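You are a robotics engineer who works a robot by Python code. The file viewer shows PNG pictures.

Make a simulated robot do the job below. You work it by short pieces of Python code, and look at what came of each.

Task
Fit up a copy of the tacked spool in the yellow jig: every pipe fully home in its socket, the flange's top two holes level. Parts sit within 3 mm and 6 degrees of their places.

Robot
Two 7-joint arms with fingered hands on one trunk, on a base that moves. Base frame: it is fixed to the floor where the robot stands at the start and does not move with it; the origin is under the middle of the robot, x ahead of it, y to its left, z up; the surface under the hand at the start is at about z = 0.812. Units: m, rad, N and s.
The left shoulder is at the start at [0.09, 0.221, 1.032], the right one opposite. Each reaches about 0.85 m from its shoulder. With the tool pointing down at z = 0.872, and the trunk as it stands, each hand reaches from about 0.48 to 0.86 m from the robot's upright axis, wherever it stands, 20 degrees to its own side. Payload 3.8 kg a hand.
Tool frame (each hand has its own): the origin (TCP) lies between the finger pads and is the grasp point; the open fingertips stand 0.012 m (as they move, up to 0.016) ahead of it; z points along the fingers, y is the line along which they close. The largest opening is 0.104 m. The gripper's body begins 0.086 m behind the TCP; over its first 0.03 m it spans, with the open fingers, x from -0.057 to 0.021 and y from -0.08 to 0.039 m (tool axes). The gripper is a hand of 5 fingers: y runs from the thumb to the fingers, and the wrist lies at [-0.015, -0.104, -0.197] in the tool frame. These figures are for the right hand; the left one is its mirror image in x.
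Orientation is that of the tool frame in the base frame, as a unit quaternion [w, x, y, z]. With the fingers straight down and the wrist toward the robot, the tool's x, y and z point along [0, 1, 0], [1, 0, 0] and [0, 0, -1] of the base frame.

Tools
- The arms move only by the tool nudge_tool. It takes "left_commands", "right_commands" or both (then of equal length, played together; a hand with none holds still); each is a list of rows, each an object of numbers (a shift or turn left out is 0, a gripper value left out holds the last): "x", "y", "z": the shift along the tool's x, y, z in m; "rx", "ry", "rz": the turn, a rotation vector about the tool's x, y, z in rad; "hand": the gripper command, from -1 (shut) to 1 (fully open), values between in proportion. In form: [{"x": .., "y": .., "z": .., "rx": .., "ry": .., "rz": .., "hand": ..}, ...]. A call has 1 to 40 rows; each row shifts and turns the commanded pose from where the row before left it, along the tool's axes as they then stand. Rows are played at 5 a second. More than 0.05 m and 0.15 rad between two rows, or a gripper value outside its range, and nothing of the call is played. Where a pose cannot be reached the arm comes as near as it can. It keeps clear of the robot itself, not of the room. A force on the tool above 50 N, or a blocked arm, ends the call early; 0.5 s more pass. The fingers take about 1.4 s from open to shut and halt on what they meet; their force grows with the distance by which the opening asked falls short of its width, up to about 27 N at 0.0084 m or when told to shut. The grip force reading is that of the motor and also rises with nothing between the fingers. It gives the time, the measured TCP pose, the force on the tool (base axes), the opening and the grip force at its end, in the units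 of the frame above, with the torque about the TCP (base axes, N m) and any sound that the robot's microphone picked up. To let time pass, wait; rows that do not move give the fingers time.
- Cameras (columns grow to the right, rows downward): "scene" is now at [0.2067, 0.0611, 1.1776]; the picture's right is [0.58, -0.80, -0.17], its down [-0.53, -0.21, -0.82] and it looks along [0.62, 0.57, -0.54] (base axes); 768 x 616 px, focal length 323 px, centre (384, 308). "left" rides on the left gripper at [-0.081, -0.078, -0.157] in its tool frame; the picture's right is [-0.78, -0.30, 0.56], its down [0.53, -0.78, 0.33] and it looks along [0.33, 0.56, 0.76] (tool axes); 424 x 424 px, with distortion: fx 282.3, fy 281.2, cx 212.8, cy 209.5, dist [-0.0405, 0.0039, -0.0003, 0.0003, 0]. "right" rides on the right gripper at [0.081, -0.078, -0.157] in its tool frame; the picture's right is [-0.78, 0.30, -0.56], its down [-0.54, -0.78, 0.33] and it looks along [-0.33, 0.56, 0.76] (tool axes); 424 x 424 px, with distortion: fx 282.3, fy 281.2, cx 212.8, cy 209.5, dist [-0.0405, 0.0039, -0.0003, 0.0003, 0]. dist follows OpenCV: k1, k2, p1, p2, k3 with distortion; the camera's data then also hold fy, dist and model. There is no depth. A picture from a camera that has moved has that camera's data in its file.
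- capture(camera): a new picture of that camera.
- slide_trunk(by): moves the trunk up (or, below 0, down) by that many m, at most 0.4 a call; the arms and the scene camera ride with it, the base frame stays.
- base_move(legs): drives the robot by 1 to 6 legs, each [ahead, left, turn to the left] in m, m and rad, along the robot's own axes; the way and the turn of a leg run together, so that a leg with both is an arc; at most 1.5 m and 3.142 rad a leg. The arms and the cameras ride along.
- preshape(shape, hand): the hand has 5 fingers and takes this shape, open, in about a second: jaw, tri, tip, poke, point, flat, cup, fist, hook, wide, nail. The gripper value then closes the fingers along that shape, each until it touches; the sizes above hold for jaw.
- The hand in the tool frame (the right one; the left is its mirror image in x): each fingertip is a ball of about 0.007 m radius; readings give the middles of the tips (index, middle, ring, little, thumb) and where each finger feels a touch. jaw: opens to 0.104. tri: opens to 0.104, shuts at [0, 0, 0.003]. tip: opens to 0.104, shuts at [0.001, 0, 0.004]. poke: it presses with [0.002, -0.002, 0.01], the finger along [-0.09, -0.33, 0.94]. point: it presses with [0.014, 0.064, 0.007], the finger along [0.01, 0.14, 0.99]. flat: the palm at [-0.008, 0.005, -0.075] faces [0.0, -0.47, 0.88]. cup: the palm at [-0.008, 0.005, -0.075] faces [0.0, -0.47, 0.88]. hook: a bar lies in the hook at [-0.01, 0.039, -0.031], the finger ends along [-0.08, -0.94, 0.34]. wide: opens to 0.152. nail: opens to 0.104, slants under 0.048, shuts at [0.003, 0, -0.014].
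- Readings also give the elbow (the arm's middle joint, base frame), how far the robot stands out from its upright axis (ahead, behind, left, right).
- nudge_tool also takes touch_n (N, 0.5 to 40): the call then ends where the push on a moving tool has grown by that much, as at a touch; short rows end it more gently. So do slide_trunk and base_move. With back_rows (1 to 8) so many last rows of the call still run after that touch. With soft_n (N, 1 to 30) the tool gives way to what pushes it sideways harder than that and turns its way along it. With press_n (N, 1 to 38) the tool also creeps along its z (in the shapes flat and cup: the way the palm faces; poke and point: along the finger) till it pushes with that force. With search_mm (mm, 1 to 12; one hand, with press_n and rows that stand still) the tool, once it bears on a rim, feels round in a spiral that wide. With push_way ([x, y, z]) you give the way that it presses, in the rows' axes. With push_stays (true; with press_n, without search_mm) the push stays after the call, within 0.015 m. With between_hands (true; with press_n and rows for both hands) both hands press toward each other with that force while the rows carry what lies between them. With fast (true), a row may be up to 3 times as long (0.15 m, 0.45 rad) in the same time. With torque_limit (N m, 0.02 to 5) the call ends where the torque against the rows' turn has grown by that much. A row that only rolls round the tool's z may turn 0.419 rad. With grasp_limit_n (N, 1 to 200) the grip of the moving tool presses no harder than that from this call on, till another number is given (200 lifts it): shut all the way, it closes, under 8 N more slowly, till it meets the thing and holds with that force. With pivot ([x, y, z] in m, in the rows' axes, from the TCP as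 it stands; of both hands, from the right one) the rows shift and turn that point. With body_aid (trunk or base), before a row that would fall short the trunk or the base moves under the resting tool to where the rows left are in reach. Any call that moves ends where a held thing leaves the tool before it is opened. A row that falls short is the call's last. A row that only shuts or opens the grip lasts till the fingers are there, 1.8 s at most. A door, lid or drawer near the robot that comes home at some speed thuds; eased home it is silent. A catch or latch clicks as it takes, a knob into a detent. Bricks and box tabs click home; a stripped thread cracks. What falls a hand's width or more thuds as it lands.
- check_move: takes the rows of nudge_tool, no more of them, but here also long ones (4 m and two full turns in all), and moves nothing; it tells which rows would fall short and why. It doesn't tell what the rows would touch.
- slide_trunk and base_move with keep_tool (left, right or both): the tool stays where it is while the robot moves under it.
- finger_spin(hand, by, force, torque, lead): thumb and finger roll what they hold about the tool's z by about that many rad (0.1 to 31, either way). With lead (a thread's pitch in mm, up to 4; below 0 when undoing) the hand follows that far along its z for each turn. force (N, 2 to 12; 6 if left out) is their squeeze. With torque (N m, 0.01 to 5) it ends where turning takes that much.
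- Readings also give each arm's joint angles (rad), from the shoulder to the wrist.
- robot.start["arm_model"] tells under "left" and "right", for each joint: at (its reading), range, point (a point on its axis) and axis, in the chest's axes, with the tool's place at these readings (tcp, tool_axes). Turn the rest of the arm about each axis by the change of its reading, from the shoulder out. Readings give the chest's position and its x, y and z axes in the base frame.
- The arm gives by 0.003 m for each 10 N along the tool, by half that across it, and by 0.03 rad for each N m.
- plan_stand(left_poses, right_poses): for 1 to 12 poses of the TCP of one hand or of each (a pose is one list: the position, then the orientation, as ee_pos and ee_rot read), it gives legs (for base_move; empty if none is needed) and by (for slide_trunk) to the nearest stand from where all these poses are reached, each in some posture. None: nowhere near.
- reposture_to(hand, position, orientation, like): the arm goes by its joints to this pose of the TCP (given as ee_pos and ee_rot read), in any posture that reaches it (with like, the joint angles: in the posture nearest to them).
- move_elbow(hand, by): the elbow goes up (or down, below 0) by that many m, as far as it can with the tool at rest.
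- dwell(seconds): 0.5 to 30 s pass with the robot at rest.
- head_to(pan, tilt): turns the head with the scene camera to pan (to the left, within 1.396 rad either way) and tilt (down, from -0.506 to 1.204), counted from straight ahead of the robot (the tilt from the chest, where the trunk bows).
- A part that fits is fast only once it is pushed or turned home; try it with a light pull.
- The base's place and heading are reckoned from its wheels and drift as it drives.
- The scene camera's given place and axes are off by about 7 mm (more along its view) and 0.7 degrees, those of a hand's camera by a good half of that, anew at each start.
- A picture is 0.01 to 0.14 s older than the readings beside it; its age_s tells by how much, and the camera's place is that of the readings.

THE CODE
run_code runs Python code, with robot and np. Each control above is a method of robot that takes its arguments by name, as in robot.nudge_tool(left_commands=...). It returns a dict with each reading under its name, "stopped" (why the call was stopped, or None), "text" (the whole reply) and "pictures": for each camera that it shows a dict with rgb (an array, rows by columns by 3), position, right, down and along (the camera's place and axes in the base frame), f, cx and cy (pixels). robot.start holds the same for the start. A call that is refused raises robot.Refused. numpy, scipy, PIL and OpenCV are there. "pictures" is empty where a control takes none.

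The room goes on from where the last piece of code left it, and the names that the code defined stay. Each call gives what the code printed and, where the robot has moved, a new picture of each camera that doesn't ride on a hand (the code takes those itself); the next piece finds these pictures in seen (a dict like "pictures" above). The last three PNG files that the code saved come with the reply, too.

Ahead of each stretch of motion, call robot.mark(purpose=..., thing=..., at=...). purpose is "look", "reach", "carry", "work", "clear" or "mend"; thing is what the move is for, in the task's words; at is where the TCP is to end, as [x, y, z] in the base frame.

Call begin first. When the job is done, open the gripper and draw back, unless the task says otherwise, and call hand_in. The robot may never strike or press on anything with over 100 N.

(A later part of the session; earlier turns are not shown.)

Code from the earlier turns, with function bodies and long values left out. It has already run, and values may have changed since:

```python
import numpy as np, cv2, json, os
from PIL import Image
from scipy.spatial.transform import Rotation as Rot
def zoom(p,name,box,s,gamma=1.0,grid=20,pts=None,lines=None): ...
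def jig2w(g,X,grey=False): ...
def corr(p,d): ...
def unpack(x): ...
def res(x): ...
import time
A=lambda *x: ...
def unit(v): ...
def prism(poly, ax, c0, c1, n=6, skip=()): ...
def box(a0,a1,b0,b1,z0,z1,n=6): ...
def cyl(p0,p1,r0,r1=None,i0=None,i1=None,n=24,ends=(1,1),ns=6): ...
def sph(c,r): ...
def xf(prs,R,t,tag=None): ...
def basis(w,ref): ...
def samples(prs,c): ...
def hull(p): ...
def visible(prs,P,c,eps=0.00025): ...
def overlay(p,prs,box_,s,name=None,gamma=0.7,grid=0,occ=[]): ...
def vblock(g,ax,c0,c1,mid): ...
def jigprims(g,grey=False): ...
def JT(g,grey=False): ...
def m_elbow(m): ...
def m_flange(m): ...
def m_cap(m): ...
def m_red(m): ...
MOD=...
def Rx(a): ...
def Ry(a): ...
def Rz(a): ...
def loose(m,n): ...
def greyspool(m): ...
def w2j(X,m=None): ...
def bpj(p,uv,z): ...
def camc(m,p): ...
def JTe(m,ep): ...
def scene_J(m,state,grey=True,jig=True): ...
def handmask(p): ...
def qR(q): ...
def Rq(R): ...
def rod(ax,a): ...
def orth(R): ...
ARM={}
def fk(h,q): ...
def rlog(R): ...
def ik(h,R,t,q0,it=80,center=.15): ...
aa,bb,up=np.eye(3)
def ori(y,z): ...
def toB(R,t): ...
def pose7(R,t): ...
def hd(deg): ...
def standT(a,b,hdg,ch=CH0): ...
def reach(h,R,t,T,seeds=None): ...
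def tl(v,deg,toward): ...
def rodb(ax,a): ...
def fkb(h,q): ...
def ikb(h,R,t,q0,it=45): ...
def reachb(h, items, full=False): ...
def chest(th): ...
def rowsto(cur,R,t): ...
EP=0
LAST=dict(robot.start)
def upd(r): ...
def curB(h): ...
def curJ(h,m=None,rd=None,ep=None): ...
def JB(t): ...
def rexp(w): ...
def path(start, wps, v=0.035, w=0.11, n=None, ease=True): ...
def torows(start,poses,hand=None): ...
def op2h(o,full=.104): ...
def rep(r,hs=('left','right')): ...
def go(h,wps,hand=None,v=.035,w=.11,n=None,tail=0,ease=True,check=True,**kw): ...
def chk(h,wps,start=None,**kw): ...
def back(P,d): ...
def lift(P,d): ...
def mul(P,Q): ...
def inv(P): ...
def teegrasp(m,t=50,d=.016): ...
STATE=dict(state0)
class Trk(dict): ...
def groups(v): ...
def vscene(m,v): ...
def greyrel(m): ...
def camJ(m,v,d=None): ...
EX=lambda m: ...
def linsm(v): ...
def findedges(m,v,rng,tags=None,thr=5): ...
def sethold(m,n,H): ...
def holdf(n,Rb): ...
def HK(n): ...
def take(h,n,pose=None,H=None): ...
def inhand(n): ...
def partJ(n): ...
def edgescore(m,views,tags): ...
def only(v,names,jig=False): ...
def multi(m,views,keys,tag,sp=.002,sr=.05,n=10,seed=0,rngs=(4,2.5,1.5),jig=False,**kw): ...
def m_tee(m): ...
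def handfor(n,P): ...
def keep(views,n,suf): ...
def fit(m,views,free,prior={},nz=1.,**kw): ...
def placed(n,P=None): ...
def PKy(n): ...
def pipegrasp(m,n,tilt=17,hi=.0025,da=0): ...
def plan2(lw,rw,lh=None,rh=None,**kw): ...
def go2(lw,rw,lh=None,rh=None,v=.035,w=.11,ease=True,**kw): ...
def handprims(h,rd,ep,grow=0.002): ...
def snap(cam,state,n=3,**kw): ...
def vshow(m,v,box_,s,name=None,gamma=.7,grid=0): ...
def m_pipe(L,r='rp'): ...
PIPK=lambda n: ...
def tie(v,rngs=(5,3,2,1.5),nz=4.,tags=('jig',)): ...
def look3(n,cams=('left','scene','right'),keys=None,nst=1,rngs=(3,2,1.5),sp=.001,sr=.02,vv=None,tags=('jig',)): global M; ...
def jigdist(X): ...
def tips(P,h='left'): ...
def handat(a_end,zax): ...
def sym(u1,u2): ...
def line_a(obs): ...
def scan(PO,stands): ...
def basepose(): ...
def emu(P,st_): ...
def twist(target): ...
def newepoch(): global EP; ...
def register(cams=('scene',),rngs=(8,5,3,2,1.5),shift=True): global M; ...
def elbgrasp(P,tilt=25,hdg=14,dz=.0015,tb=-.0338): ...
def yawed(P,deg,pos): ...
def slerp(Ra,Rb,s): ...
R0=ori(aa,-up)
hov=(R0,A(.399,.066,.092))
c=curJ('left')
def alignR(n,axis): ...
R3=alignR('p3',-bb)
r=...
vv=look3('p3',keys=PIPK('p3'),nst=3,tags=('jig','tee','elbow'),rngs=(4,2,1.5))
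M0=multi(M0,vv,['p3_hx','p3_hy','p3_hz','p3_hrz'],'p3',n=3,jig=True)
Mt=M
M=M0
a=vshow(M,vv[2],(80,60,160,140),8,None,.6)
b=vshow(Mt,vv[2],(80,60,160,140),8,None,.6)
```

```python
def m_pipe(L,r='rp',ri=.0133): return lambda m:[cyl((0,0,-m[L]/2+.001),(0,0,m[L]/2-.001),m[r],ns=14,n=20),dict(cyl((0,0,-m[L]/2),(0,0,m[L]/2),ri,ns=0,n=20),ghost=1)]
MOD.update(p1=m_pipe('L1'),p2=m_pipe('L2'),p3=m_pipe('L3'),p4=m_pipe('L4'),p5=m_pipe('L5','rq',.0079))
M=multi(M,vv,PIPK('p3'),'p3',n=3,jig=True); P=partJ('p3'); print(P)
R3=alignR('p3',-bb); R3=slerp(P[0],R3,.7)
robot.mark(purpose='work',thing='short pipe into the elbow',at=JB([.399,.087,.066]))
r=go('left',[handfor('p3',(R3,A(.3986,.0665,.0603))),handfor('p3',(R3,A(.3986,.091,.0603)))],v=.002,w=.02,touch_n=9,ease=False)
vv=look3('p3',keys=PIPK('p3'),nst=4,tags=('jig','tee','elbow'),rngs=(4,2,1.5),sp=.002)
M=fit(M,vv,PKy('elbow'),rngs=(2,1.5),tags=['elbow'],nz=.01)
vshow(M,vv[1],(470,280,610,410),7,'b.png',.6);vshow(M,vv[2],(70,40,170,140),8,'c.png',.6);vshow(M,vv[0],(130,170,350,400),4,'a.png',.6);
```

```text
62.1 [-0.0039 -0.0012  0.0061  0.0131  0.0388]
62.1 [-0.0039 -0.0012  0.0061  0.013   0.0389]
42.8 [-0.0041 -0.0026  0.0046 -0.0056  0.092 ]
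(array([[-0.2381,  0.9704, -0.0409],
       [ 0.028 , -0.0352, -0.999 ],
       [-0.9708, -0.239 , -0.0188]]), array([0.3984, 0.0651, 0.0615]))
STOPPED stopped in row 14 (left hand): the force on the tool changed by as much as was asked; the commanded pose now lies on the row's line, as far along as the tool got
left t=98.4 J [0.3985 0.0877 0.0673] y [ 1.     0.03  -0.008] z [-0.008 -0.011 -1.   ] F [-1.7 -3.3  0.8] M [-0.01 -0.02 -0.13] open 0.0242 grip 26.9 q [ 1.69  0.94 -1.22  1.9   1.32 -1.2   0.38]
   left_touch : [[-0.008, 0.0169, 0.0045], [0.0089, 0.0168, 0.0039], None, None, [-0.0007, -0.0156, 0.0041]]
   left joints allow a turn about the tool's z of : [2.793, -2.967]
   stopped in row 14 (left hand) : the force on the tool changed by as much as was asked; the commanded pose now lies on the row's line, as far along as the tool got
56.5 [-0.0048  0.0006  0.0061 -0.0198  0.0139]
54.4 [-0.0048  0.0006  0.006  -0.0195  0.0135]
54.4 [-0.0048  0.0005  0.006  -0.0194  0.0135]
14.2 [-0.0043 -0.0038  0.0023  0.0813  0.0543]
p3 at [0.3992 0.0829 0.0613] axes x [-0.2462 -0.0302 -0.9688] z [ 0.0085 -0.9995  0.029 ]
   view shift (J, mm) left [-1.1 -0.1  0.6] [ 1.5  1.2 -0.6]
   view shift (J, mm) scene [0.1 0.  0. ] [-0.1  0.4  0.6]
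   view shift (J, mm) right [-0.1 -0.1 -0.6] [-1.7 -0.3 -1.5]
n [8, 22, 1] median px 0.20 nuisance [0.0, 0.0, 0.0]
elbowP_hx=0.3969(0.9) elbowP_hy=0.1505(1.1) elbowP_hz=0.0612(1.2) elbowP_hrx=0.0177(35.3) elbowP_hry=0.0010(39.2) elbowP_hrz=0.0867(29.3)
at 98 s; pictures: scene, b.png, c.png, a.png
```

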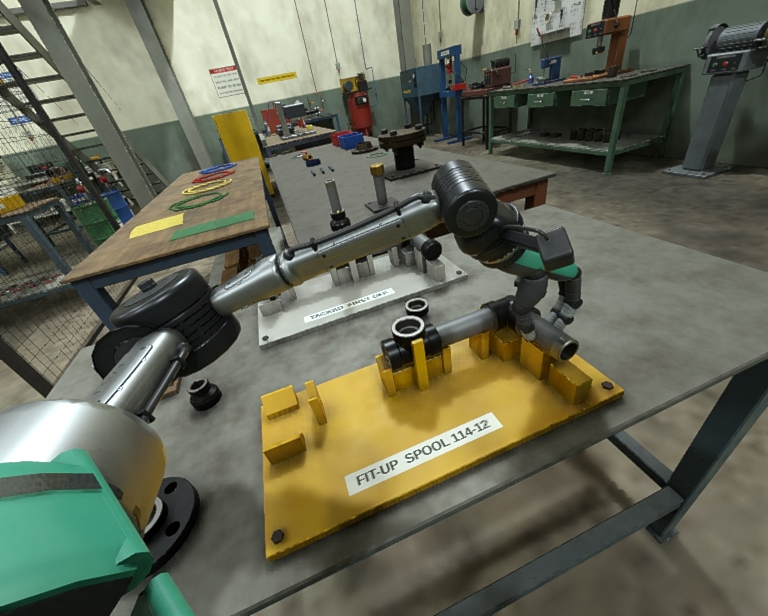

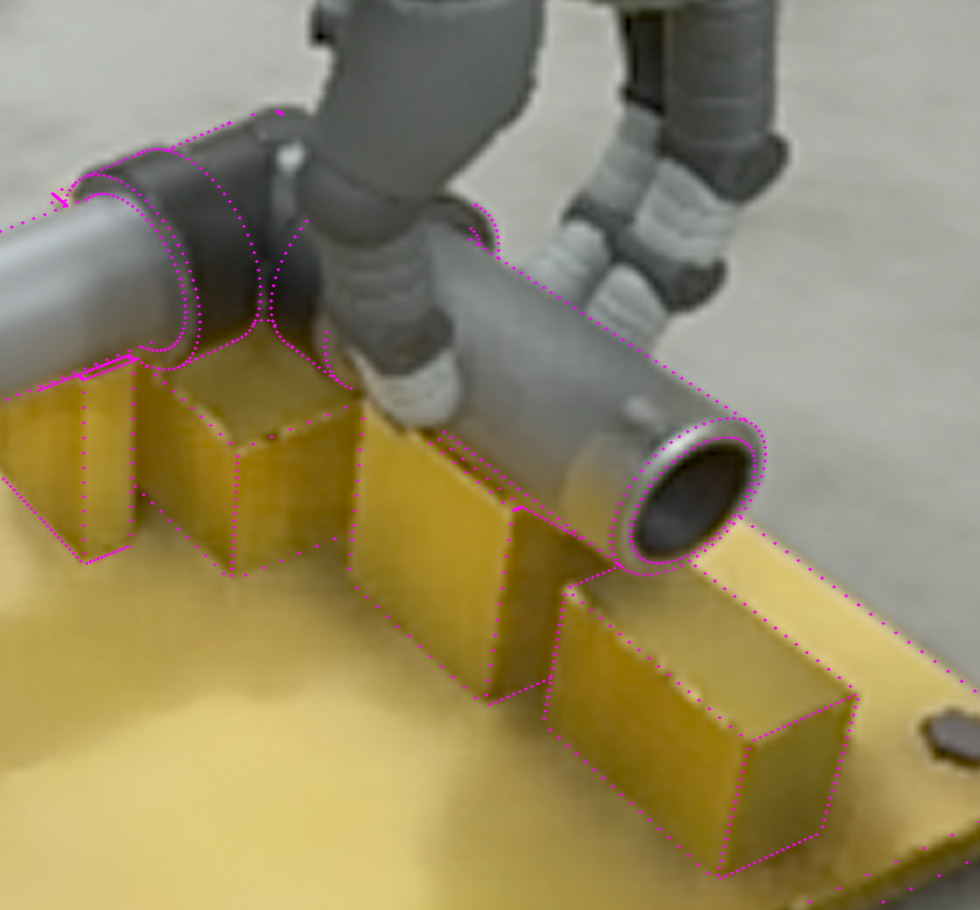

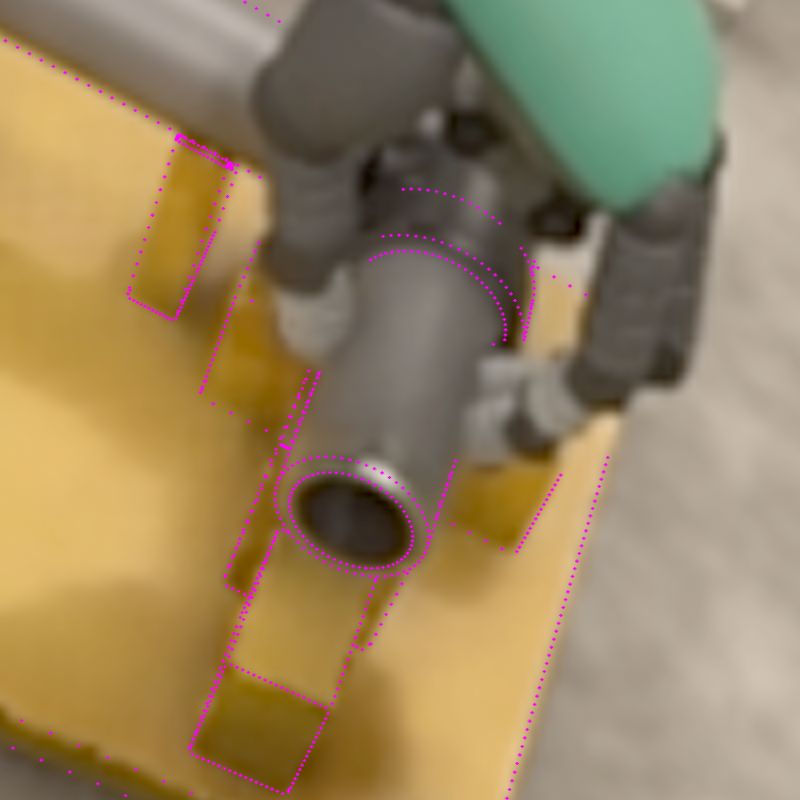

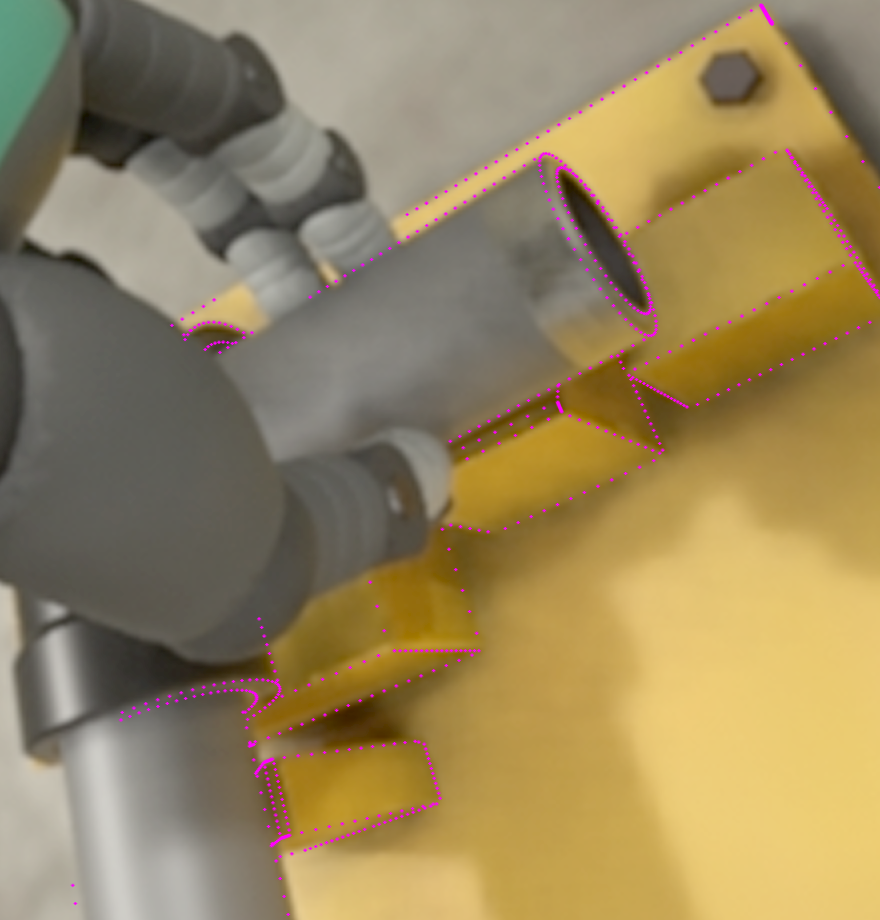

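```python
placed('p3'); M['elbowP_hrz']=.02; M['elbowP_hx']=.398
def chestJ():
    R,t=JTe(M,EP); return R.T@orth(np.array(LAST['chest axes']).T),(np.array(LAST['chest position'])-t)@R
def follow(h,q0,seqs,T=None,steps=5):
    # seqs: list (candidates) of lists of poses, the first being the start pose; returns worst margin, worst error, last q
    T=T or chestJ(); n=len(seqs); q=np.tile(q0,(n,1)) if np.ndim(q0)==1 else np.array(q0); mg=np.full(n,9.); er=np.zeros(n); trav=np.zeros(n); elb=np.full(n,9.)
    for k in range(len(seqs[0])-1):
        Ra=np.array([s[k][0] for s in seqs]);Rb=np.array([s[k+1][0] for s in seqs]);ta=np.array([s[k][1] for s in seqs]);tb=np.array([s[k+1][1] for s in seqs])
        w=Rot.from_matrix(Ra.transpose(0,2,1)@Rb).as_rotvec()
        for u in np.arange(1,steps+1)/steps:
            R=T[0].T@Ra@Rot.from_rotvec(w*u).as_matrix(); t=(ta+(tb-ta)*u-T[1])@T[0]
            qn,e,ps=ikb(h,R,t,q,it=16); trav+=abs(qn-q).max(1); q=qn
            mg=np.minimum(mg,np.minimum(q-ARM[h]['lo'],ARM[h]['hi']-q).min(1)); er=np.maximum(er,e); elb=np.minimum(elb,(ps[:,3]@T[0].T+T[1])[:,2])
    return np.where(er<2e-3,mg,-er),q,trav,elb
ql=np.array(LAST['left_joint angles']); qr_=np.array(LAST['right_joint angles'])
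CAPP=A(M['cap_a'],M['cap_b'],-.012)
GC=(ori(hd(30),-up),CAPP+A(0,0,.0145))
cl=curJ('left'); cr=curJ('right')
s_,qG,_,_=follow('left',ql,[[cl,lift(cl,.07),lift(GC,.1),GC,lift(GC,.1)]]); print(s_,qG)
ph=np.radians(35); cands=[]
for C in(A(.3,.02,.2),A(.36,.0,.18),A(.4,-.05,.2),A(.3,-.05,.17)):
  for az in(-110,-80,-50,-20,10):
    for el in(0,-20,-40):
      n=hd(az)*np.cos(np.radians(el))+up*np.sin(np.radians(el)); R0=ori(up,n)
      for ro in range(0,360,30):
        Rl=R0@Rz(np.radians(ro)); Pl=(Rl,C-.006*n)
        for sy in(1,-1):
          for sg in(1,-1):
            Rr=ori(sy*Rl[:,0],-n)@Ry(-sg*ph); Pr=(Rr,C-.0035*Rr[:,2])
            Pf=(ori(sg*aa,bb)@Ry(-sg*ph),A(.399,.025,.09))
            cands.append((C,az,el,ro,sy,sg,Pl,Pr,Pf))
print(len(cands),cands[0][8][0],cands[1][8][0])
t0=time.time()
cl_=cands[::4]; sl,_,tvl,el_=follow('left',qG[0],[[lift(GC,.1),c[6]] for c in cl_],steps=6); sl=np.repeat(sl,4);tvl=np.repeat(tvl,4)
ix=np.where(sl>.25)[0]; print(len(ix))
sr,_,tvr,er_=follow('right',qr_,[[cr,back(cands[i][7],.06),cands[i][7],cands[i][8]] for i in ix],steps=5)
o=np.argsort(np.where(sr>.2,tvl[ix]+tvr,99)); print(time.time()-t0)
for j in o[:16]: i=ix[j]; print(i,cands[i][:6],'%.2f %.2f trav %.2f %.2f'%(sl[i],sr[j],tvl[i],tvr[j]))
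```

```text
[0.6244] [[ 1.6669  1.1743 -1.0814  1.5847  1.3103 -1.2596  0.2975]]
2880 [[ 0.      1.      0.    ]
 [ 0.5736  0.      0.8192]
 [ 0.8192  0.     -0.5736]] [[ 0.     -1.      0.    ]
 [-0.5736  0.      0.8192]
 [-0.8192  0.     -0.5736]]
688
1.6780033111572266
1716 (array([ 0.4 , -0.05,  0.2 ]), -80, -40, 270, 1, 1) 0.55 0.22 trav 0.65 3.67
996 (array([0.36, 0.  , 0.18]), -80, -40, 270, 1, 1) 0.53 0.23 trav 0.68 3.68
1668 (array([ 0.4 , -0.05,  0.2 ]), -80, -20, 270, 1, 1) 0.56 0.24 trav 0.86 3.62
1672 (array([ 0.4 , -0.05,  0.2 ]), -80, -20, 300, 1, 1) 0.66 0.22 trav 1.23 3.33
948 (array([0.36, 0.  , 0.18]), -80, -20, 270, 1, 1) 0.56 0.24 trav 1.03 3.59
314 (array([0.3 , 0.02, 0.2 ]), -50, 0, 180, -1, 1) 0.37 0.21 trav 2.00 2.69
276 (array([0.3 , 0.02, 0.2 ]), -80, -40, 270, 1, 1) 0.44 0.25 trav 0.87 3.82
952 (array([0.36, 0.  , 0.18]), -80, -20, 300, 1, 1) 0.53 0.22 trav 1.40 3.30
272 (array([0.3 , 0.02, 0.2 ]), -80, -40, 240, 1, 1) 0.44 0.26 trav 0.91 3.87
992 (array([0.36, 0.  , 0.18]), -80, -40, 240, 1, 1) 0.53 0.25 trav 0.99 3.80
2388 (array([ 0.3 , -0.05,  0.17]), -80, -20, 270, 1, 1) 0.26 0.24 trav 1.15 3.68
944 (array([0.36, 0.  , 0.18]), -80, -20, 240, 1, 1) 0.57 0.25 trav 0.90 3.96
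228 (array([0.3 , 0.02, 0.2 ]), -80, -20, 270, 1, 1) 0.34 0.25 trav 1.23 3.66
224 (array([0.3 , 0.02, 0.2 ]), -80, -20, 240, 1, 1) 0.48 0.26 trav 0.93 4.06
1712 (array([ 0.4 , -0.05,  0.2 ]), -80, -40, 240, 1, 1) 0.58 0.24 trav 1.14 3.87
2384 (array([ 0.3 , -0.05,  0.17]), -80, -20, 240, 1, 1) 0.26 0.26 trav 0.97 4.04
at 98 s; pictures: none, as the robot has not moved
```

```python
import inspect
vs=snap('scene',STATE); Image.fromarray(vs['p']['rgb']).save('s.png')
vl=snap('left',STATE); Image.fromarray(vl['p']['rgb']).resize((848,848)).save('l.png')
np.set_printoptions(precision=4,suppress=True,linewidth=170)
print(len(cands))
for i in (1716,996):
    c=cands[i]; print(c[:6]); 
    for P in c[6:]: print('  t',P[1],'x',P[0][:,0],'y',P[0][:,1],'z',P[0][:,2])
print(GC,CAPP)
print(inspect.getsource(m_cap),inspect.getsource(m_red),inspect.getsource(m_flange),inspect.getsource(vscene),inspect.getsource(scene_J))
print(chestJ())
```

```text
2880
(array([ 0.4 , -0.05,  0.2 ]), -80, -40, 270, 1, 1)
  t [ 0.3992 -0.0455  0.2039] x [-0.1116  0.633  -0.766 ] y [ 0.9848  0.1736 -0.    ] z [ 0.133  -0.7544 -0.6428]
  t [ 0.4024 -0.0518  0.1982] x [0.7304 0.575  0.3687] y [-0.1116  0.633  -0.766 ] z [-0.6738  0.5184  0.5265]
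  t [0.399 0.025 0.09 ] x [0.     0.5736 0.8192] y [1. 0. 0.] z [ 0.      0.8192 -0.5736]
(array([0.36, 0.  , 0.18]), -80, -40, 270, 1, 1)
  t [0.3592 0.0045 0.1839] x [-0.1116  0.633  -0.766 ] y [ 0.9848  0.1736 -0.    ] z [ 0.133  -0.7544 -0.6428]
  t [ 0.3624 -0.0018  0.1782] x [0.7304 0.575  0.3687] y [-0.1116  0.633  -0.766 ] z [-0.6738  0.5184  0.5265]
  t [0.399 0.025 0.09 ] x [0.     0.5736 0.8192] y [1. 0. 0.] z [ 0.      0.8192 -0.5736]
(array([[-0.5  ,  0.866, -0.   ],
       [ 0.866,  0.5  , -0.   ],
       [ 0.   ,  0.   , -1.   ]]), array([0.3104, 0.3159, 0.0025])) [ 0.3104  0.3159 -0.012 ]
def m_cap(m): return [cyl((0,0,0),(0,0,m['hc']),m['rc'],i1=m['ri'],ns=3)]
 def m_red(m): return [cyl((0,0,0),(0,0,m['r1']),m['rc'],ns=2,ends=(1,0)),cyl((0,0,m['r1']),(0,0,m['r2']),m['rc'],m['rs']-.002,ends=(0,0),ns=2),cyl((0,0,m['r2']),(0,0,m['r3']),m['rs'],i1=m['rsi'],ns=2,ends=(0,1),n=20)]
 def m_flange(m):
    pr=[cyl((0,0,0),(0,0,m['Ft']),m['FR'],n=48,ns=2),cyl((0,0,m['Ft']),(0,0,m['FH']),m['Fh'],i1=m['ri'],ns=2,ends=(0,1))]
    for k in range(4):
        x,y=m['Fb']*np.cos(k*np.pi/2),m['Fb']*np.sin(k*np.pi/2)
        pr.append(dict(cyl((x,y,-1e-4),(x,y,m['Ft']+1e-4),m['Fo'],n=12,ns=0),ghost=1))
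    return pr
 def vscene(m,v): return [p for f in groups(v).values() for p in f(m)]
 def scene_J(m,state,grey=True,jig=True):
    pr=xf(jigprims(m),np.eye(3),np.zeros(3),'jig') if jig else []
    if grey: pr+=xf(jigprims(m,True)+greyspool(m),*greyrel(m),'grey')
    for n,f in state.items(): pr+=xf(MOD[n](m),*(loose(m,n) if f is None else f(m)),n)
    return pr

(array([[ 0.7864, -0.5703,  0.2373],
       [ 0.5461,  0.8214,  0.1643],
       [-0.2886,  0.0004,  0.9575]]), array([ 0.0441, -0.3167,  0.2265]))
at 98 s; pictures: s.png, l.png
```

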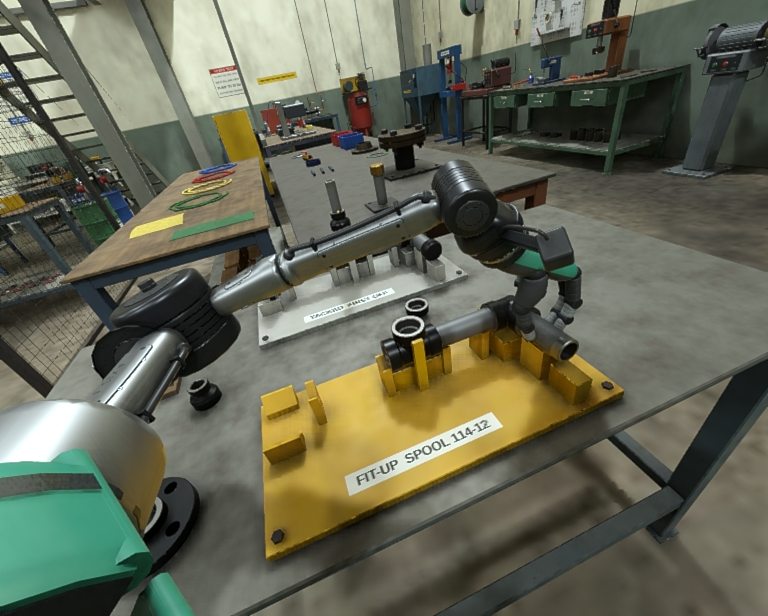

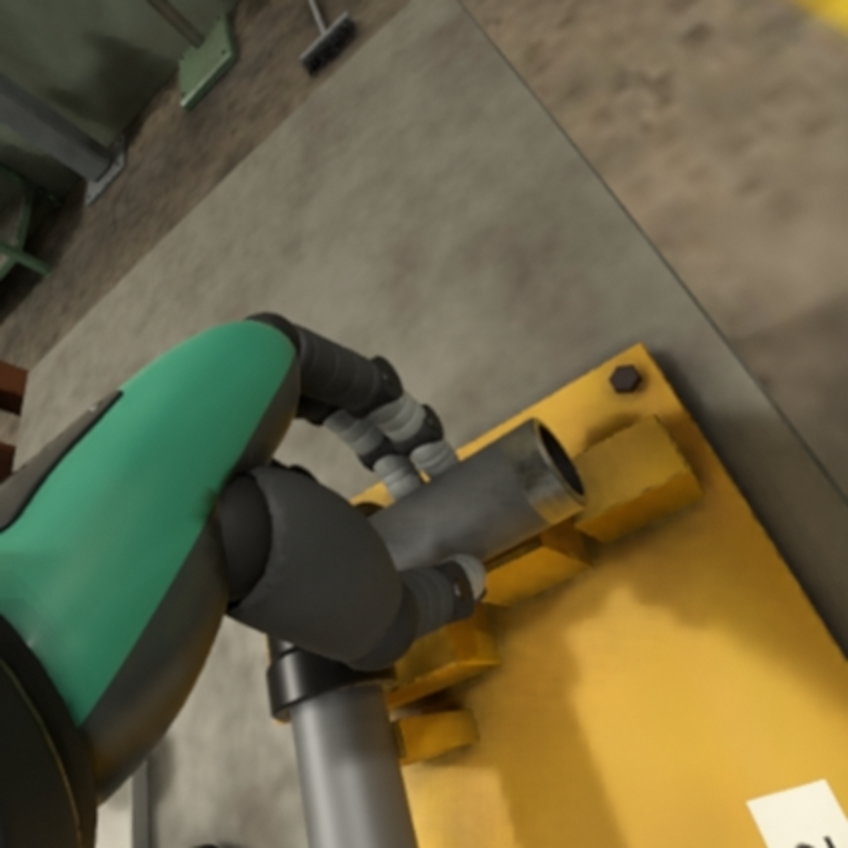

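```python
s=curJ('left')
robot.mark(purpose='clear',thing='pipe in the elbow',at=JB(s[1]+0.045*up))
rows=[dict(hand=op2h(.050))]+torows(s,path(s,[lift(s,.045)],v=.02,ease=False),op2h(.050))
r=upd(robot.nudge_tool(left_commands=rows)); rep(r,('left',))
HC=lift(GC,.04)
robot.mark(purpose='reach',thing='cap',at=JB(GC[1]))
r=go('left',[(slerp(s[0],GC[0],.45) if False else ori(hd(12),-up),A(.365,.19,.128)),(GC[0],A(.315,.305,.085)),HC],hand=(op2h(.05),op2h(.066)))
vl=snap('left',STATE); vs=snap('scene',STATE)
vshow(M,vl,(0,0,424,424),2,'l.png')
```

```text
left t=102.3 J [0.399  0.0881 0.1108] y [ 0.999  0.036 -0.006] z [-0.006 -0.011 -1.   ] F [ 0.4 -0.3  0.1] M [-0.02  0.02  0.01] open 0.0498 grip 0.1 q [ 1.75  0.91 -1.17  1.87  1.37 -1.29  0.38]
   left joints allow a turn about the tool's z of : [2.094, -2.967]
left t=104.7 J [0.3102 0.3155 0.0426] y [ 0.866  0.499 -0.001] z [ 0.003 -0.006 -1.   ] F [0.3 0.1 0.1] M [0.   0.01 0.03] open 0.0637 grip 0.0 q [ 1.64  1.23 -1.22  1.63  1.31 -1.09  0.34]
   left joints allow a turn about the tool's z of : [1.571, -2.443]
at 105 s; pictures: scene, l.png
```

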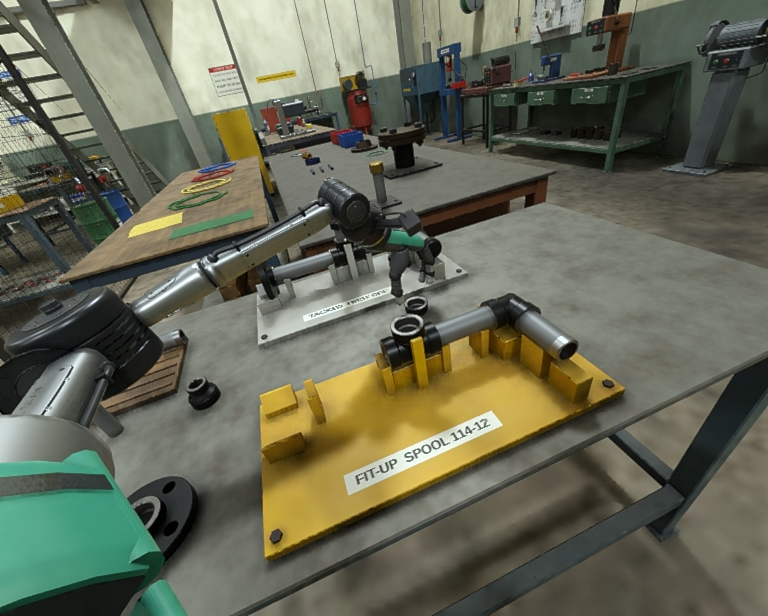

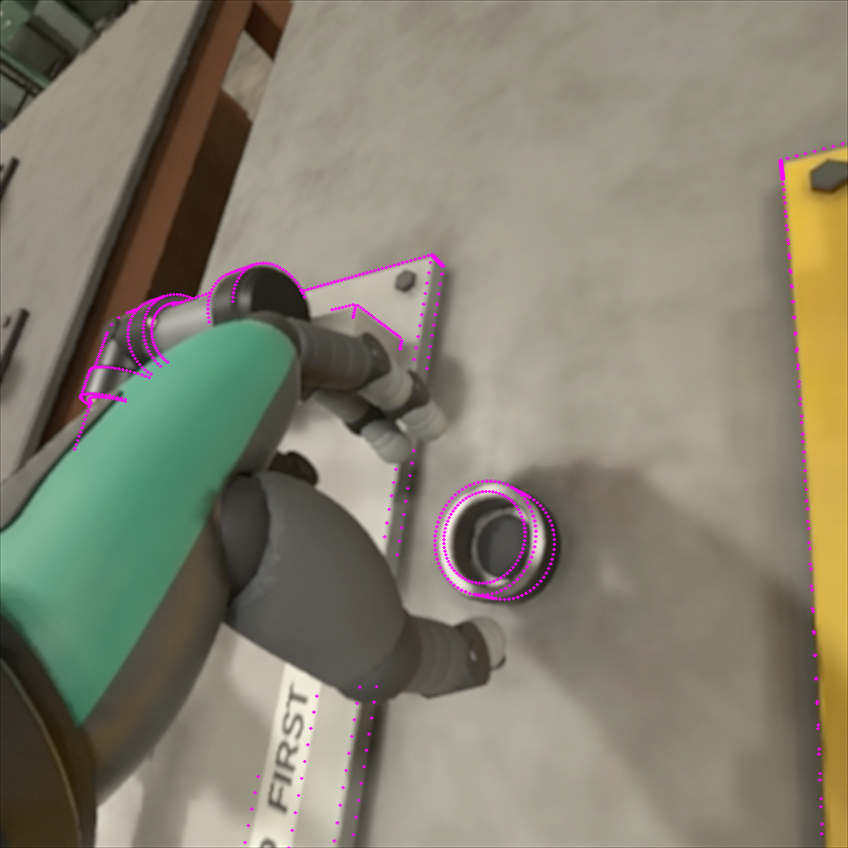

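```python
tie(vl,tags=('jig','grey')); print(np.round(1000*(camJ(M,vl)['position']-camJ(M,dict(vl,nz=0))['position']),1),vl['nz'])
M2=multi(M,[vl],['cap_a','cap_b'],'cap',n=3,jig=True)
vl0=dict(vl,nz=np.zeros(6)); M3=multi(M,[vl0],['cap_a','cap_b'],'cap',n=3,jig=True)
im1=vshow(M2,vl,(200,225,300,315),7); im0=zoom(vl['p'],None,(200,225,300,315),7,grid=0,gamma=.7)
Image.fromarray(np.hstack([im0,im1])).save('l.png')
print(tips(curJ('left')))
```

```text
[0.2 0.7 0.5] [-0.0008 -0.0004  0.0001  0.0027 -0.0001 -0.0015]
42.7 [0.3099 0.314 ]
14.3 [0.314  0.3164]
13.8 [0.3115 0.3202]
44.4 [0.309 0.313]
14.7 [0.3107 0.3206]
13.8 [0.313  0.3155]
[[0.3499 0.3274 0.038 ]
 [0.3408 0.343  0.0386]
 [0.2916 0.3347 0.0984]
 [0.2839 0.3418 0.1044]
 [0.2748 0.2961 0.0397]]
at 105 s; pictures: l.png
```

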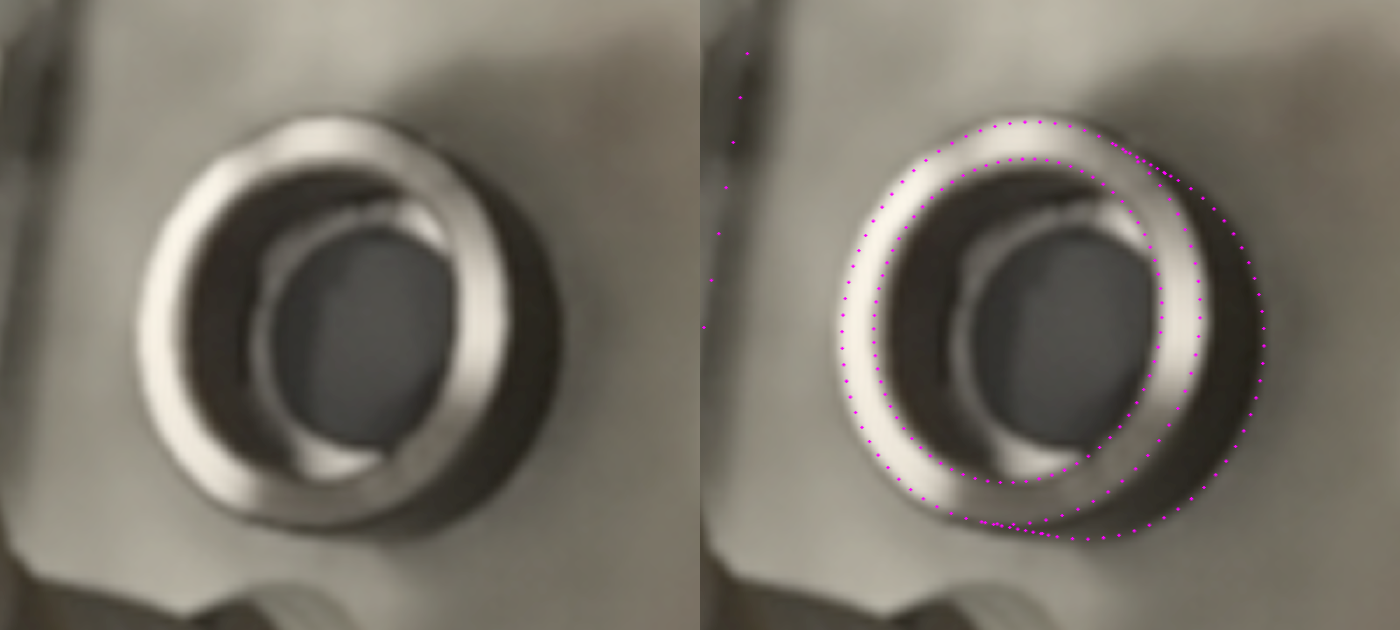

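```python
M['cap_a'],M['cap_b']=0.3092,0.3133
GC=(ori(hd(30),-up),A(M['cap_a'],M['cap_b'],0.003))
robot.mark(purpose='reach',thing='cap',at=JB(GC[1]))
s=curJ('left'); rows=torows(s,path(s,[GC],v=.012),op2h(.064))+[dict(hand=-1.),dict(x=0.)]
r=upd(robot.nudge_tool(left_commands=rows)); rep(r,('left',))
print(LAST['left_touch']); print(LAST['left_fingertips'])
take('left','cap')
vl=snap('left',STATE); vshow(M,vl,(130,150,300,320),5,'l.png')
```

```text
left t=107.8 J [0.3077 0.314  0.0017] y [ 0.866  0.499 -0.002] z [-0.004  0.004 -1.   ] F [ 0.8 -0.4 -0.1] M [-0.03 -0.02 -0.01] open 0.0358 grip 18.9 q [ 1.57  1.23 -1.24  1.64  1.25 -1.01  0.37]
   left_mean force : [0.15, -0.11, -0.01]
   left_touch : [[-0.0069, 0.0222, 0.0036], [0.0086, 0.02, 0.0036], None, None, [-0.0019, -0.0231, 0.003]]
   right_mean force : [0.0, -0.25, -0.12]
   left joints allow a turn about the tool's z of : [1.571, -2.618]
[[-0.0069, 0.0222, 0.0036], [0.0086, 0.02, 0.0036], None, None, [-0.0019, -0.0231, 0.003]]
[[-0.0083, 0.0263, 0.0036], [0.0086, 0.0247, 0.0036], [0.0259, -0.0067, -0.061], [0.0356, -0.0082, -0.0672], [0.0003, -0.0261, 0.002]]
at 108 s; pictures: scene, l.png
```

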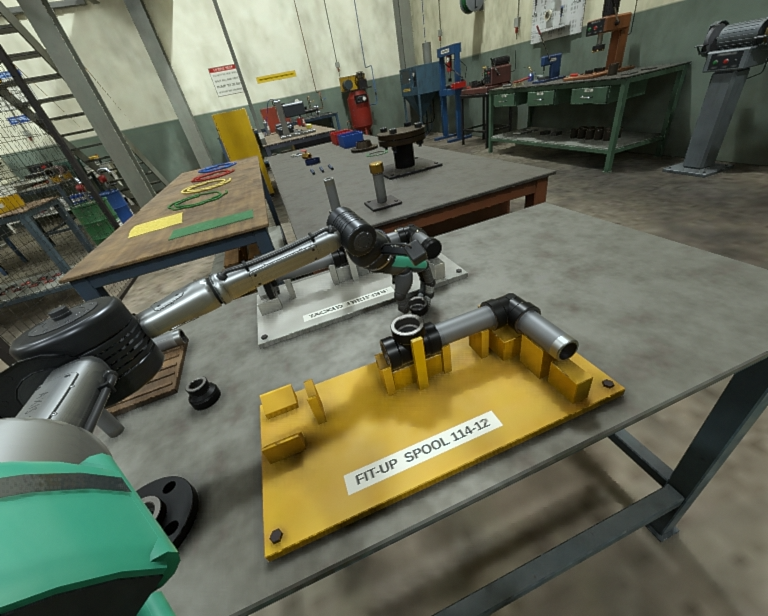

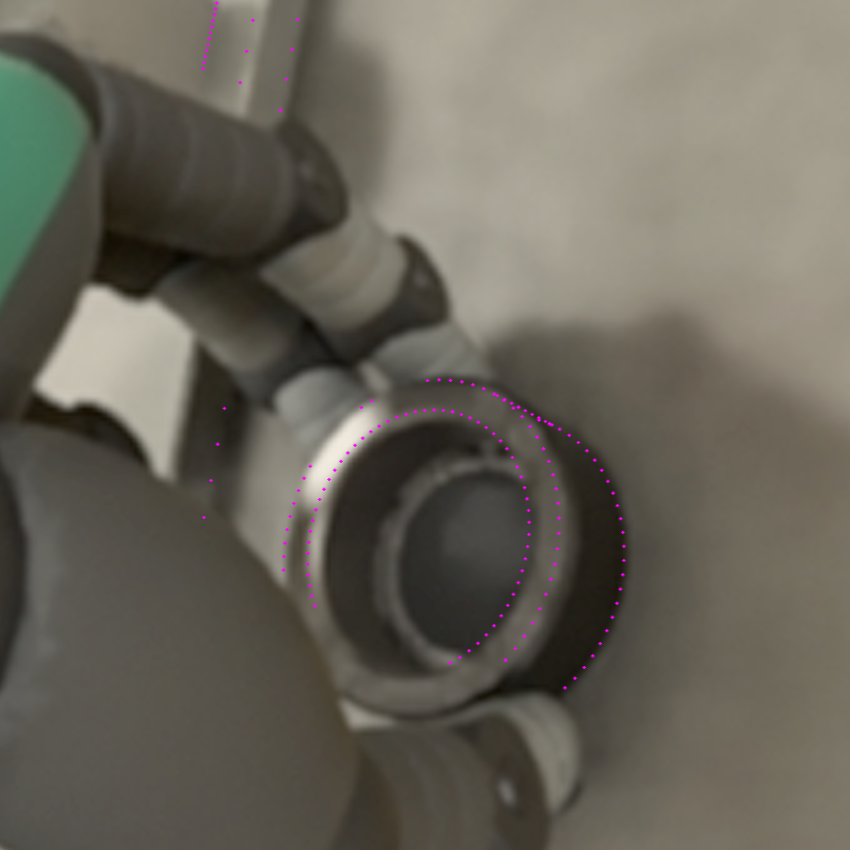

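```python
vl['nz']=np.zeros(6)
M=multi(M,[vl],['cap_hx','cap_hy'],'cap',n=4,jig=True); print(inhand('cap'))
def capgive(C,az,el,ro):
    # pose of the cap's middle at C, closed side toward (az,el)
    return None
c=cands[1716]; Pl,Pr,Pf=c[6:]
def taker(Pl,phi=35,sy=1,sg=1,ax=.009):
    Hc=inhand('cap'); Pc=mul(Pl,Hc); m=Pc[0][:,2]; mid=Pc[1]+ax*m
    y=sy*unit(Pl[0][:,0]-m*(m@Pl[0][:,0])); u=np.cross(y,m)
    R=ori(y,tl(m,phi,sg*u)); return R,mid-.0035*R[:,2]
for sg in(1,-1): print(sg,taker(Pl,35,1,sg))
```

```text
19.4 [-0.0021  0.0006]
7.8 [-0.0005  0.0042]
7.5 [ 0.0018 -0.0028]
6.4 [0.0026 0.0015]
(array([[-0.4992,  0.8665,  0.0053],
       [ 0.8665,  0.4992, -0.002 ],
       [-0.0044,  0.0036, -1.    ]]), array([-0.0021,  0.0006,  0.0127]))
1 (array([[ 0.8843, -0.1109,  0.4536],
       [-0.2909,  0.629 ,  0.7209],
       [-0.3653, -0.7694,  0.524 ]]), array([ 0.3989, -0.052 ,  0.2012]))
-1 (array([[ 0.7287, -0.1109, -0.6758],
       [ 0.5779,  0.629 ,  0.52  ],
       [ 0.3674, -0.7694,  0.5225]]), array([ 0.4028, -0.0513,  0.2012]))
at 108 s; pictures: none, as the robot has not moved
```

```python
import time; t0=time.time()
rs=np.random.RandomState(1)
Hc=inhand('cap')
def placeR(phi,sy,psi):
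    u=tl(-up,psi,aa); y=sy*np.cross(bb,-u); y=sy*unit(np.cross(-u,-bb)) if False else sy*unit(np.cross(u,bb))
    return ori(y,tl(bb,phi,u))
print(placeR(35,1,0))
C2=[]
sl=curJ('left'); sr=curJ('right')
for i in range(3000):
    C=A(rs.uniform(.28,.46),rs.uniform(-.08,.08),rs.uniform(.15,.28))
    az=rs.uniform(-130,-40); el=rs.uniform(-60,0); z=tl(hd(az),el,up)
    y=rexp(z*np.radians(rs.uniform(-70,70)))@unit(np.cross(-z,up)*-1 if False else np.cross(up,z))
    Pl_=(ori(y,z),C); sy=rs.choice([1,-1]); sg=rs.choice([1,-1]); Pr_=taker(Pl_,35,sy,sg)
    # side to which the hand is tilted, in the hand's own axes
    m=mul(Pl_,Hc)[0][:,2]; side=np.sign(Pr_[0][:,0]@m)
    psi=rs.uniform(-25,25)
    Rf=placeR(35,1,psi)
    if np.sign(Rf[:,0]@bb)!=side: Rf=placeR(35,-1,psi)
    C2.append((C,az,el,sy,sg,psi,Pl_,Pr_,(Rf,A(.399,.044,.06)-.0035*Rf[:,2])))
ql=np.array(LAST['left_joint angles']); qr=np.array(LAST['right_joint angles'])
mL,qL,tL,eL=follow('left',ql,[[sl,(sl[0],sl[1]+A(0,-.02,.1)),c[6]] for c in C2],steps=6)
mR,qR_,tR,eR=follow('right',qr,[[sr,back(c[7],.05),c[7],back(c[7],.03),(c[8][0],c[8][1]+A(0,-.02,.03)),c[8]] for c in C2],steps=5)
print(time.time()-t0,(mL>.15).sum(),(mR>.1).sum())
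ok=np.where((mL>.15)&(mR>.1))[0]; o=ok[np.argsort((tL+tR)[ok])]
ang=lambda P,Q:np.degrees(np.linalg.norm(rlog(P[0].T@Q[0])))
for i in o[:20]:
    c=C2[i]; print(i,c[0],np.round(c[1:6],0),'mL %.2f mR %.2f tL %.2f tR %.2f'%(mL[i],mR[i],tL[i],tR[i]),'rot %.0f %.0f %.0f'%(ang(sl,c[6]),ang(sr,c[7]),ang(c[7],c[8])),'yL',c[6][0][:,1],'zR',c[7][0][:,2],'yf',c[8][0][:,1])
```

```text
[[ 0.      1.      0.    ]
 [ 0.5736 -0.      0.8192]
 [ 0.8192  0.     -0.5736]]
13.602989912033081 2476 389
227 [0.3791 0.0185 0.2014] [-61. -45.   1.  -1. -25.] mL 0.43 mR 0.35 tL 0.88 tR 3.06 rot 50 124 75 yL [0.9374 0.2281 0.263 ] zR [-0.824   0.3763  0.4235] yf [ 0.9076 -0.     -0.4198]
2947 [ 0.3609 -0.0163  0.2423] [-46. -42.   1.  -1. -24.] mL 0.22 mR 0.32 tL 0.99 tR 3.00 rot 54 112 72 yL [0.8565 0.2365 0.4587] zR [-0.9086  0.3049  0.2854] yf [ 0.9142 -0.     -0.4052]
121 [ 0.4487 -0.0017  0.2202] [-49. -33.   1.  -1. -11.] mL 0.56 mR 0.29 tL 1.11 tR 3.04 rot 70 101 62 yL [0.743  0.0621 0.6664] zR [-0.8709  0.4875  0.0624] yf [ 0.9806 -0.     -0.1961]
1798 [0.3575 0.0207 0.1904] [-66. -34.   1.  -1. -23.] mL 0.39 mR 0.33 tL 1.03 tR 3.15 rot 57 129 79 yL [0.9317 0.352  0.0892] zR [-0.8136  0.4168  0.4054] yf [ 0.9229 -0.     -0.385 ]
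1493 [0.4441 0.0566 0.222 ] [-70. -59.   1.  -1. -18.] mL 0.71 mR 0.29 tL 0.73 tR 3.49 rot 38 135 91 yL [0.9804 0.1699 0.1002] zR [-0.7044  0.2992  0.6437] yf [ 0.9506 -0.     -0.3105]
1969 [ 0.3743 -0.0189  0.2609] [-49. -27.   1.  -1. -20.] mL 0.34 mR 0.34 tL 1.36 tR 2.91 rot 77 95 52 yL [0.6591 0.0679 0.7489] zR [-0.8524  0.5189 -0.0649] yf [ 0.9383 -0.     -0.3458]
2845 [ 0.3216 -0.0183  0.2167] [-65. -46.   1.  -1. -22.] mL 0.23 mR 0.34 tL 0.93 tR 3.34 rot 46 131 85 yL [0.9381 0.3328 0.096 ] zR [-0.7829  0.3254  0.5303] yf [ 0.9251 -0.     -0.3798]
958 [0.3904 0.0139 0.2098] [-66. -56.   1.  -1. -18.] mL 0.56 mR 0.32 tL 0.76 tR 3.54 rot 45 129 83 yL [0.9738 0.068  0.2169] zR [-0.7407  0.3791  0.5547] yf [ 0.9495 -0.     -0.3138]
1861 [0.3272 0.0551 0.2264] [-42. -52.   1.  -1. -20.] mL 0.24 mR 0.32 tL 0.99 tR 3.33 rot 38 124 96 yL [0.8303 0.5191 0.203 ] zR [-0.8475  0.0404  0.5293] yf [ 0.9395  0.     -0.3427]
2798 [ 0.3944 -0.0644  0.152 ] [-73. -36.   1.  -1. -21.] mL 0.36 mR 0.34 tL 0.95 tR 3.37 rot 57 134 80 yL [0.9649 0.2585 0.0457] zR [-0.748   0.4876  0.4502] yf [ 0.9325  0.     -0.3613]
1353 [ 0.2933 -0.009   0.2614] [-57. -45.   1.  -1. -23.] mL 0.20 mR 0.36 tL 1.02 tR 3.30 rot 50 121 76 yL [0.9225 0.2444 0.2988] zR [-0.8464  0.3457  0.4052] yf [ 0.9182 -0.     -0.3961]
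60 [0.3387 0.0575 0.2226] [-68. -33.   1.  -1. -25.] mL 0.55 mR 0.37 tL 1.26 tR 3.10 rot 63 124 66 yL [0.9442 0.2033 0.2592] zR [-0.8015  0.5224  0.2909] yf [ 0.9097 -0.     -0.4152]
1478 [ 0.3817 -0.0034  0.2131] [-46. -60.   1.  -1. -22.] mL 0.37 mR 0.27 tL 0.76 tR 3.61 rot 43 122 82 yL [0.9323 0.048  0.3584] zR [-0.8227  0.2733  0.4985] yf [ 0.9244  0.     -0.3814]
2096 [0.4387 0.0237 0.2111] [-63. -50.   1.  -1. -22.] mL 0.73 mR 0.30 tL 0.96 tR 3.41 rot 60 120 67 yL [ 0.8944 -0.1247  0.4296] zR [-0.7508  0.5396  0.3809] yf [ 0.9291 -0.     -0.3699]
2024 [0.3009 0.0788 0.2049] [-54. -49.   1.  -1.  -4.] mL 0.30 mR 0.27 tL 0.83 tR 3.55 rot 42 129 107 yL [0.8569 0.5082 0.0863] zR [-0.8149  0.1469  0.5607] yf [ 0.9973  0.     -0.0737]
456 [0.4588 0.025  0.1787] [-68. -19.   1.  -1. -13.] mL 0.74 mR 0.35 tL 1.23 tR 3.16 rot 76 119 67 yL [0.9146 0.2481 0.3192] zR [-0.8122  0.5784  0.0759] yf [ 0.9749 -0.     -0.2224]
2772 [0.3112 0.069  0.1836] [-68. -38.   1.  -1. -19.] mL 0.43 mR 0.28 tL 0.99 tR 3.40 rot 54 145 105 yL [ 0.8002  0.5374 -0.2663] zR [-0.7016  0.2955  0.6484] yf [ 0.9458  0.     -0.3246]
438 [0.3764 0.0247 0.1691] [-44. -48.   1.  -1. -20.] mL 0.23 mR 0.30 tL 1.03 tR 3.37 rot 43 120 89 yL [0.8535 0.4428 0.2746] zR [-0.8843  0.1266  0.4495] yf [ 0.9422 -0.     -0.3351]
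2406 [0.4124 0.0508 0.2674] [-78. -50.   1.  -1. -12.] mL 0.67 mR 0.35 tL 0.88 tR 3.53 rot 47 136 90 yL [0.9896 0.1203 0.0794] zR [-0.6823  0.4508  0.5755] yf [ 0.9784  0.     -0.2068]
1997 [ 0.3752 -0.0349  0.2438] [-70. -49.   1.  -1. -17.] mL 0.46 mR 0.35 tL 0.87 tR 3.54 rot 46 132 86 yL [0.9721 0.2016 0.1195] zR [-0.7401  0.3907  0.5474] yf [ 0.9547  0.     -0.2975]
at 108 s; pictures: none, as the robot has not moved
```

```python
c=C2[121]; Pl=(c[6][0],A(.44,0.0,.205)); Pr=taker(Pl,35,1,-1); RF=placeR(35,1,-10)
print(RF, Pr)
sl=curJ('left')
lw=[lift(sl,.035),(slerp(sl[0],Pl[0],.25),A(.335,.24,.125)),Pl]
rw=[back(Pr,.045)]
a_,b_=plan2(lw,rw,None,(1,op2h(.07)))
cm=robot.check_move(left_commands=a_,right_commands=b_); print(len(a_),cm['text'])
Pf=(RF,A(.399,.044,.06)-.0035*RF[:,2])
chk('right',[back(Pr,.045),Pr,back(Pr,.03),(Pf[0],Pf[1]+A(0,-.02,.03)),Pf],v=.1,w=.3)
```

```text
[[ 0.1422  0.9848 -0.0996]
 [ 0.5736 -0.      0.8192]
 [ 0.8067 -0.1736 -0.5649]] (array([[ 0.2959,  0.3924, -0.8709],
       [ 0.4188,  0.7662,  0.4875],
       [ 0.8585, -0.509 ,  0.0624]]), array([ 0.4447, -0.0056,  0.2041]))
18 every row is in reach
left fingertips at the last pose, as now bent (base frame): [[0.489, -0.129, 1.037], [0.504, -0.131, 1.028], [0.535, -0.064, 1.034], [0.547, -0.06, 1.031], [0.481, -0.093, 0.998]]
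right fingertips at the last pose, as now bent (base frame): [[0.531, -0.163, 0.989], [0.524, -0.16, 0.974], [0.515, -0.162, 0.959], [0.502, -0.178, 0.946], [0.429, -0.149, 1.044]]
13 every row is in reach
right fingertips at the last pose, as now bent (base frame): [[0.54, -0.109, 0.867], [0.531, -0.111, 0.853], [0.518, -0.113, 0.841], [0.494, -0.119, 0.84], [0.499, -0.001, 0.883]]
at 108 s; pictures: scene
```

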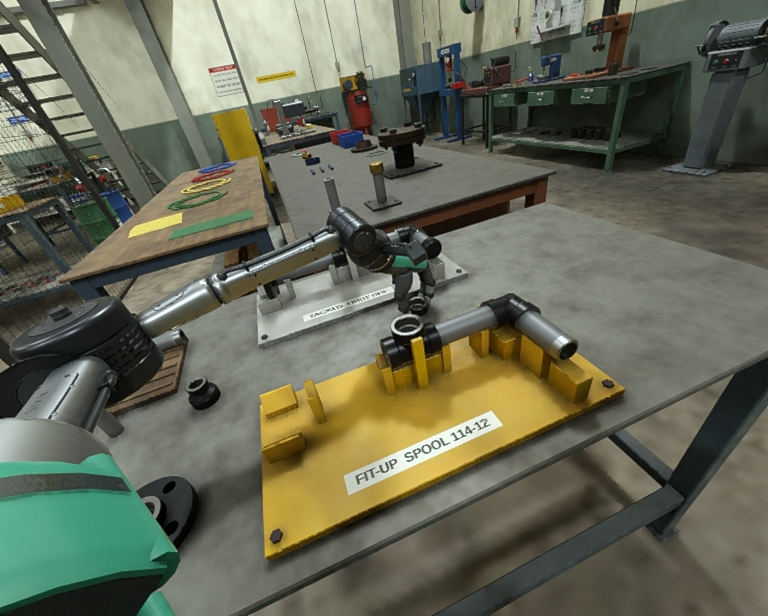

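```python
a2=a_+[dict(x=0.)]*3; b2=b_+[dict(z=.015)]*3
cm=robot.check_move(left_commands=a2,right_commands=b2); print(cm['text'])
if 'short' not in cm['text']:
    robot.mark(purpose='reach',thing='cap',at=JB(Pr[1]))
    r=upd(robot.preshape(shape='tri',hand='right')); rep(r)
    robot.mark(purpose='carry',thing='cap',at=JB(Pl[1]))
    r=go2(lw,rw,None,(1,op2h(.07)))
    vl=snap('left',STATE); vr=snap('right',STATE); vs=snap('scene',STATE)
    Image.fromarray(np.hstack([vshow(M,vl,(0,0,424,424),2),vshow(M,vr,(0,0,424,424),2)])).save('l.png')
    print(LAST['left_touch'])
```

```text
every row is in reach
left fingertips at the last pose, as now bent (base frame): [[0.489, -0.129, 1.037], [0.504, -0.131, 1.028], [0.535, -0.064, 1.034], [0.547, -0.06, 1.031], [0.481, -0.093, 0.998]]
right fingertips at the last pose, as now bent (base frame): [[0.539, -0.119, 0.992], [0.532, -0.116, 0.977], [0.523, -0.117, 0.962], [0.51, -0.134, 0.949], [0.437, -0.104, 1.046]]
left t=108.7 J [0.3077 0.3141 0.0017] y [ 0.866  0.499 -0.002] z [-0.004  0.004 -1.   ] F [ 0.1 -0.7  0.2] M [ 0.01 -0.01  0.  ] open 0.0356 grip 18.6 q [ 1.57  1.23 -1.24  1.64  1.25 -1.01  0.37]
right t=108.7 J [ 0.4742 -0.2802  0.3108] y [0.253 0.967 0.003] z [-0.002  0.004 -1.   ] F [ 0.9 -0.5 -0.3] M [0.02 0.02 0.02] open 0.102 grip 0.1 q [ 2.24  1.17 -1.04  1.92 -1.19  1.67 -2.91]
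   left_touch : [[-0.0078, 0.0219, 0.0042], [0.0058, 0.0201, 0.0044], None, None, [-0.0021, -0.0228, 0.0029]]
left t=113.6 J [ 0.4423 -0.0002  0.2056] y [0.739 0.065 0.67 ] z [ 0.549 -0.636 -0.543] F [-0.4  0.1 -2.3] M [ 0.03 -0.02  0.01] open 0.0339 grip 27.3 q [ 1.34  1.01 -0.9   1.96  2.08 -0.42 -0.12]
right t=113.6 J [ 0.4839 -0.0275  0.2017] y [ 0.392  0.764 -0.513] z [-0.871  0.487  0.06 ] F [0.7 0.6 0.1] M [-0.03 -0.01  0.  ] open 0.0726 grip 0.1 q [ 1.64  0.82 -1.22  1.54 -0.67  0.9  -2.18]
   left_touch : [[-0.0068, 0.0219, 0.0038], [0.0075, 0.0202, 0.0031], None, None, [-0.0009, -0.0224, 0.0033]]
   left joints allow a turn about the tool's z of : [2.967, 0.0]
   right joints allow a turn about the tool's z of : [1.396, -0.698]
[[-0.0068, 0.0219, 0.0038], [0.0075, 0.0202, 0.0031], None, None, [-0.0009, -0.0224, 0.0033]]
at 114 s; pictures: scene, l.png
```

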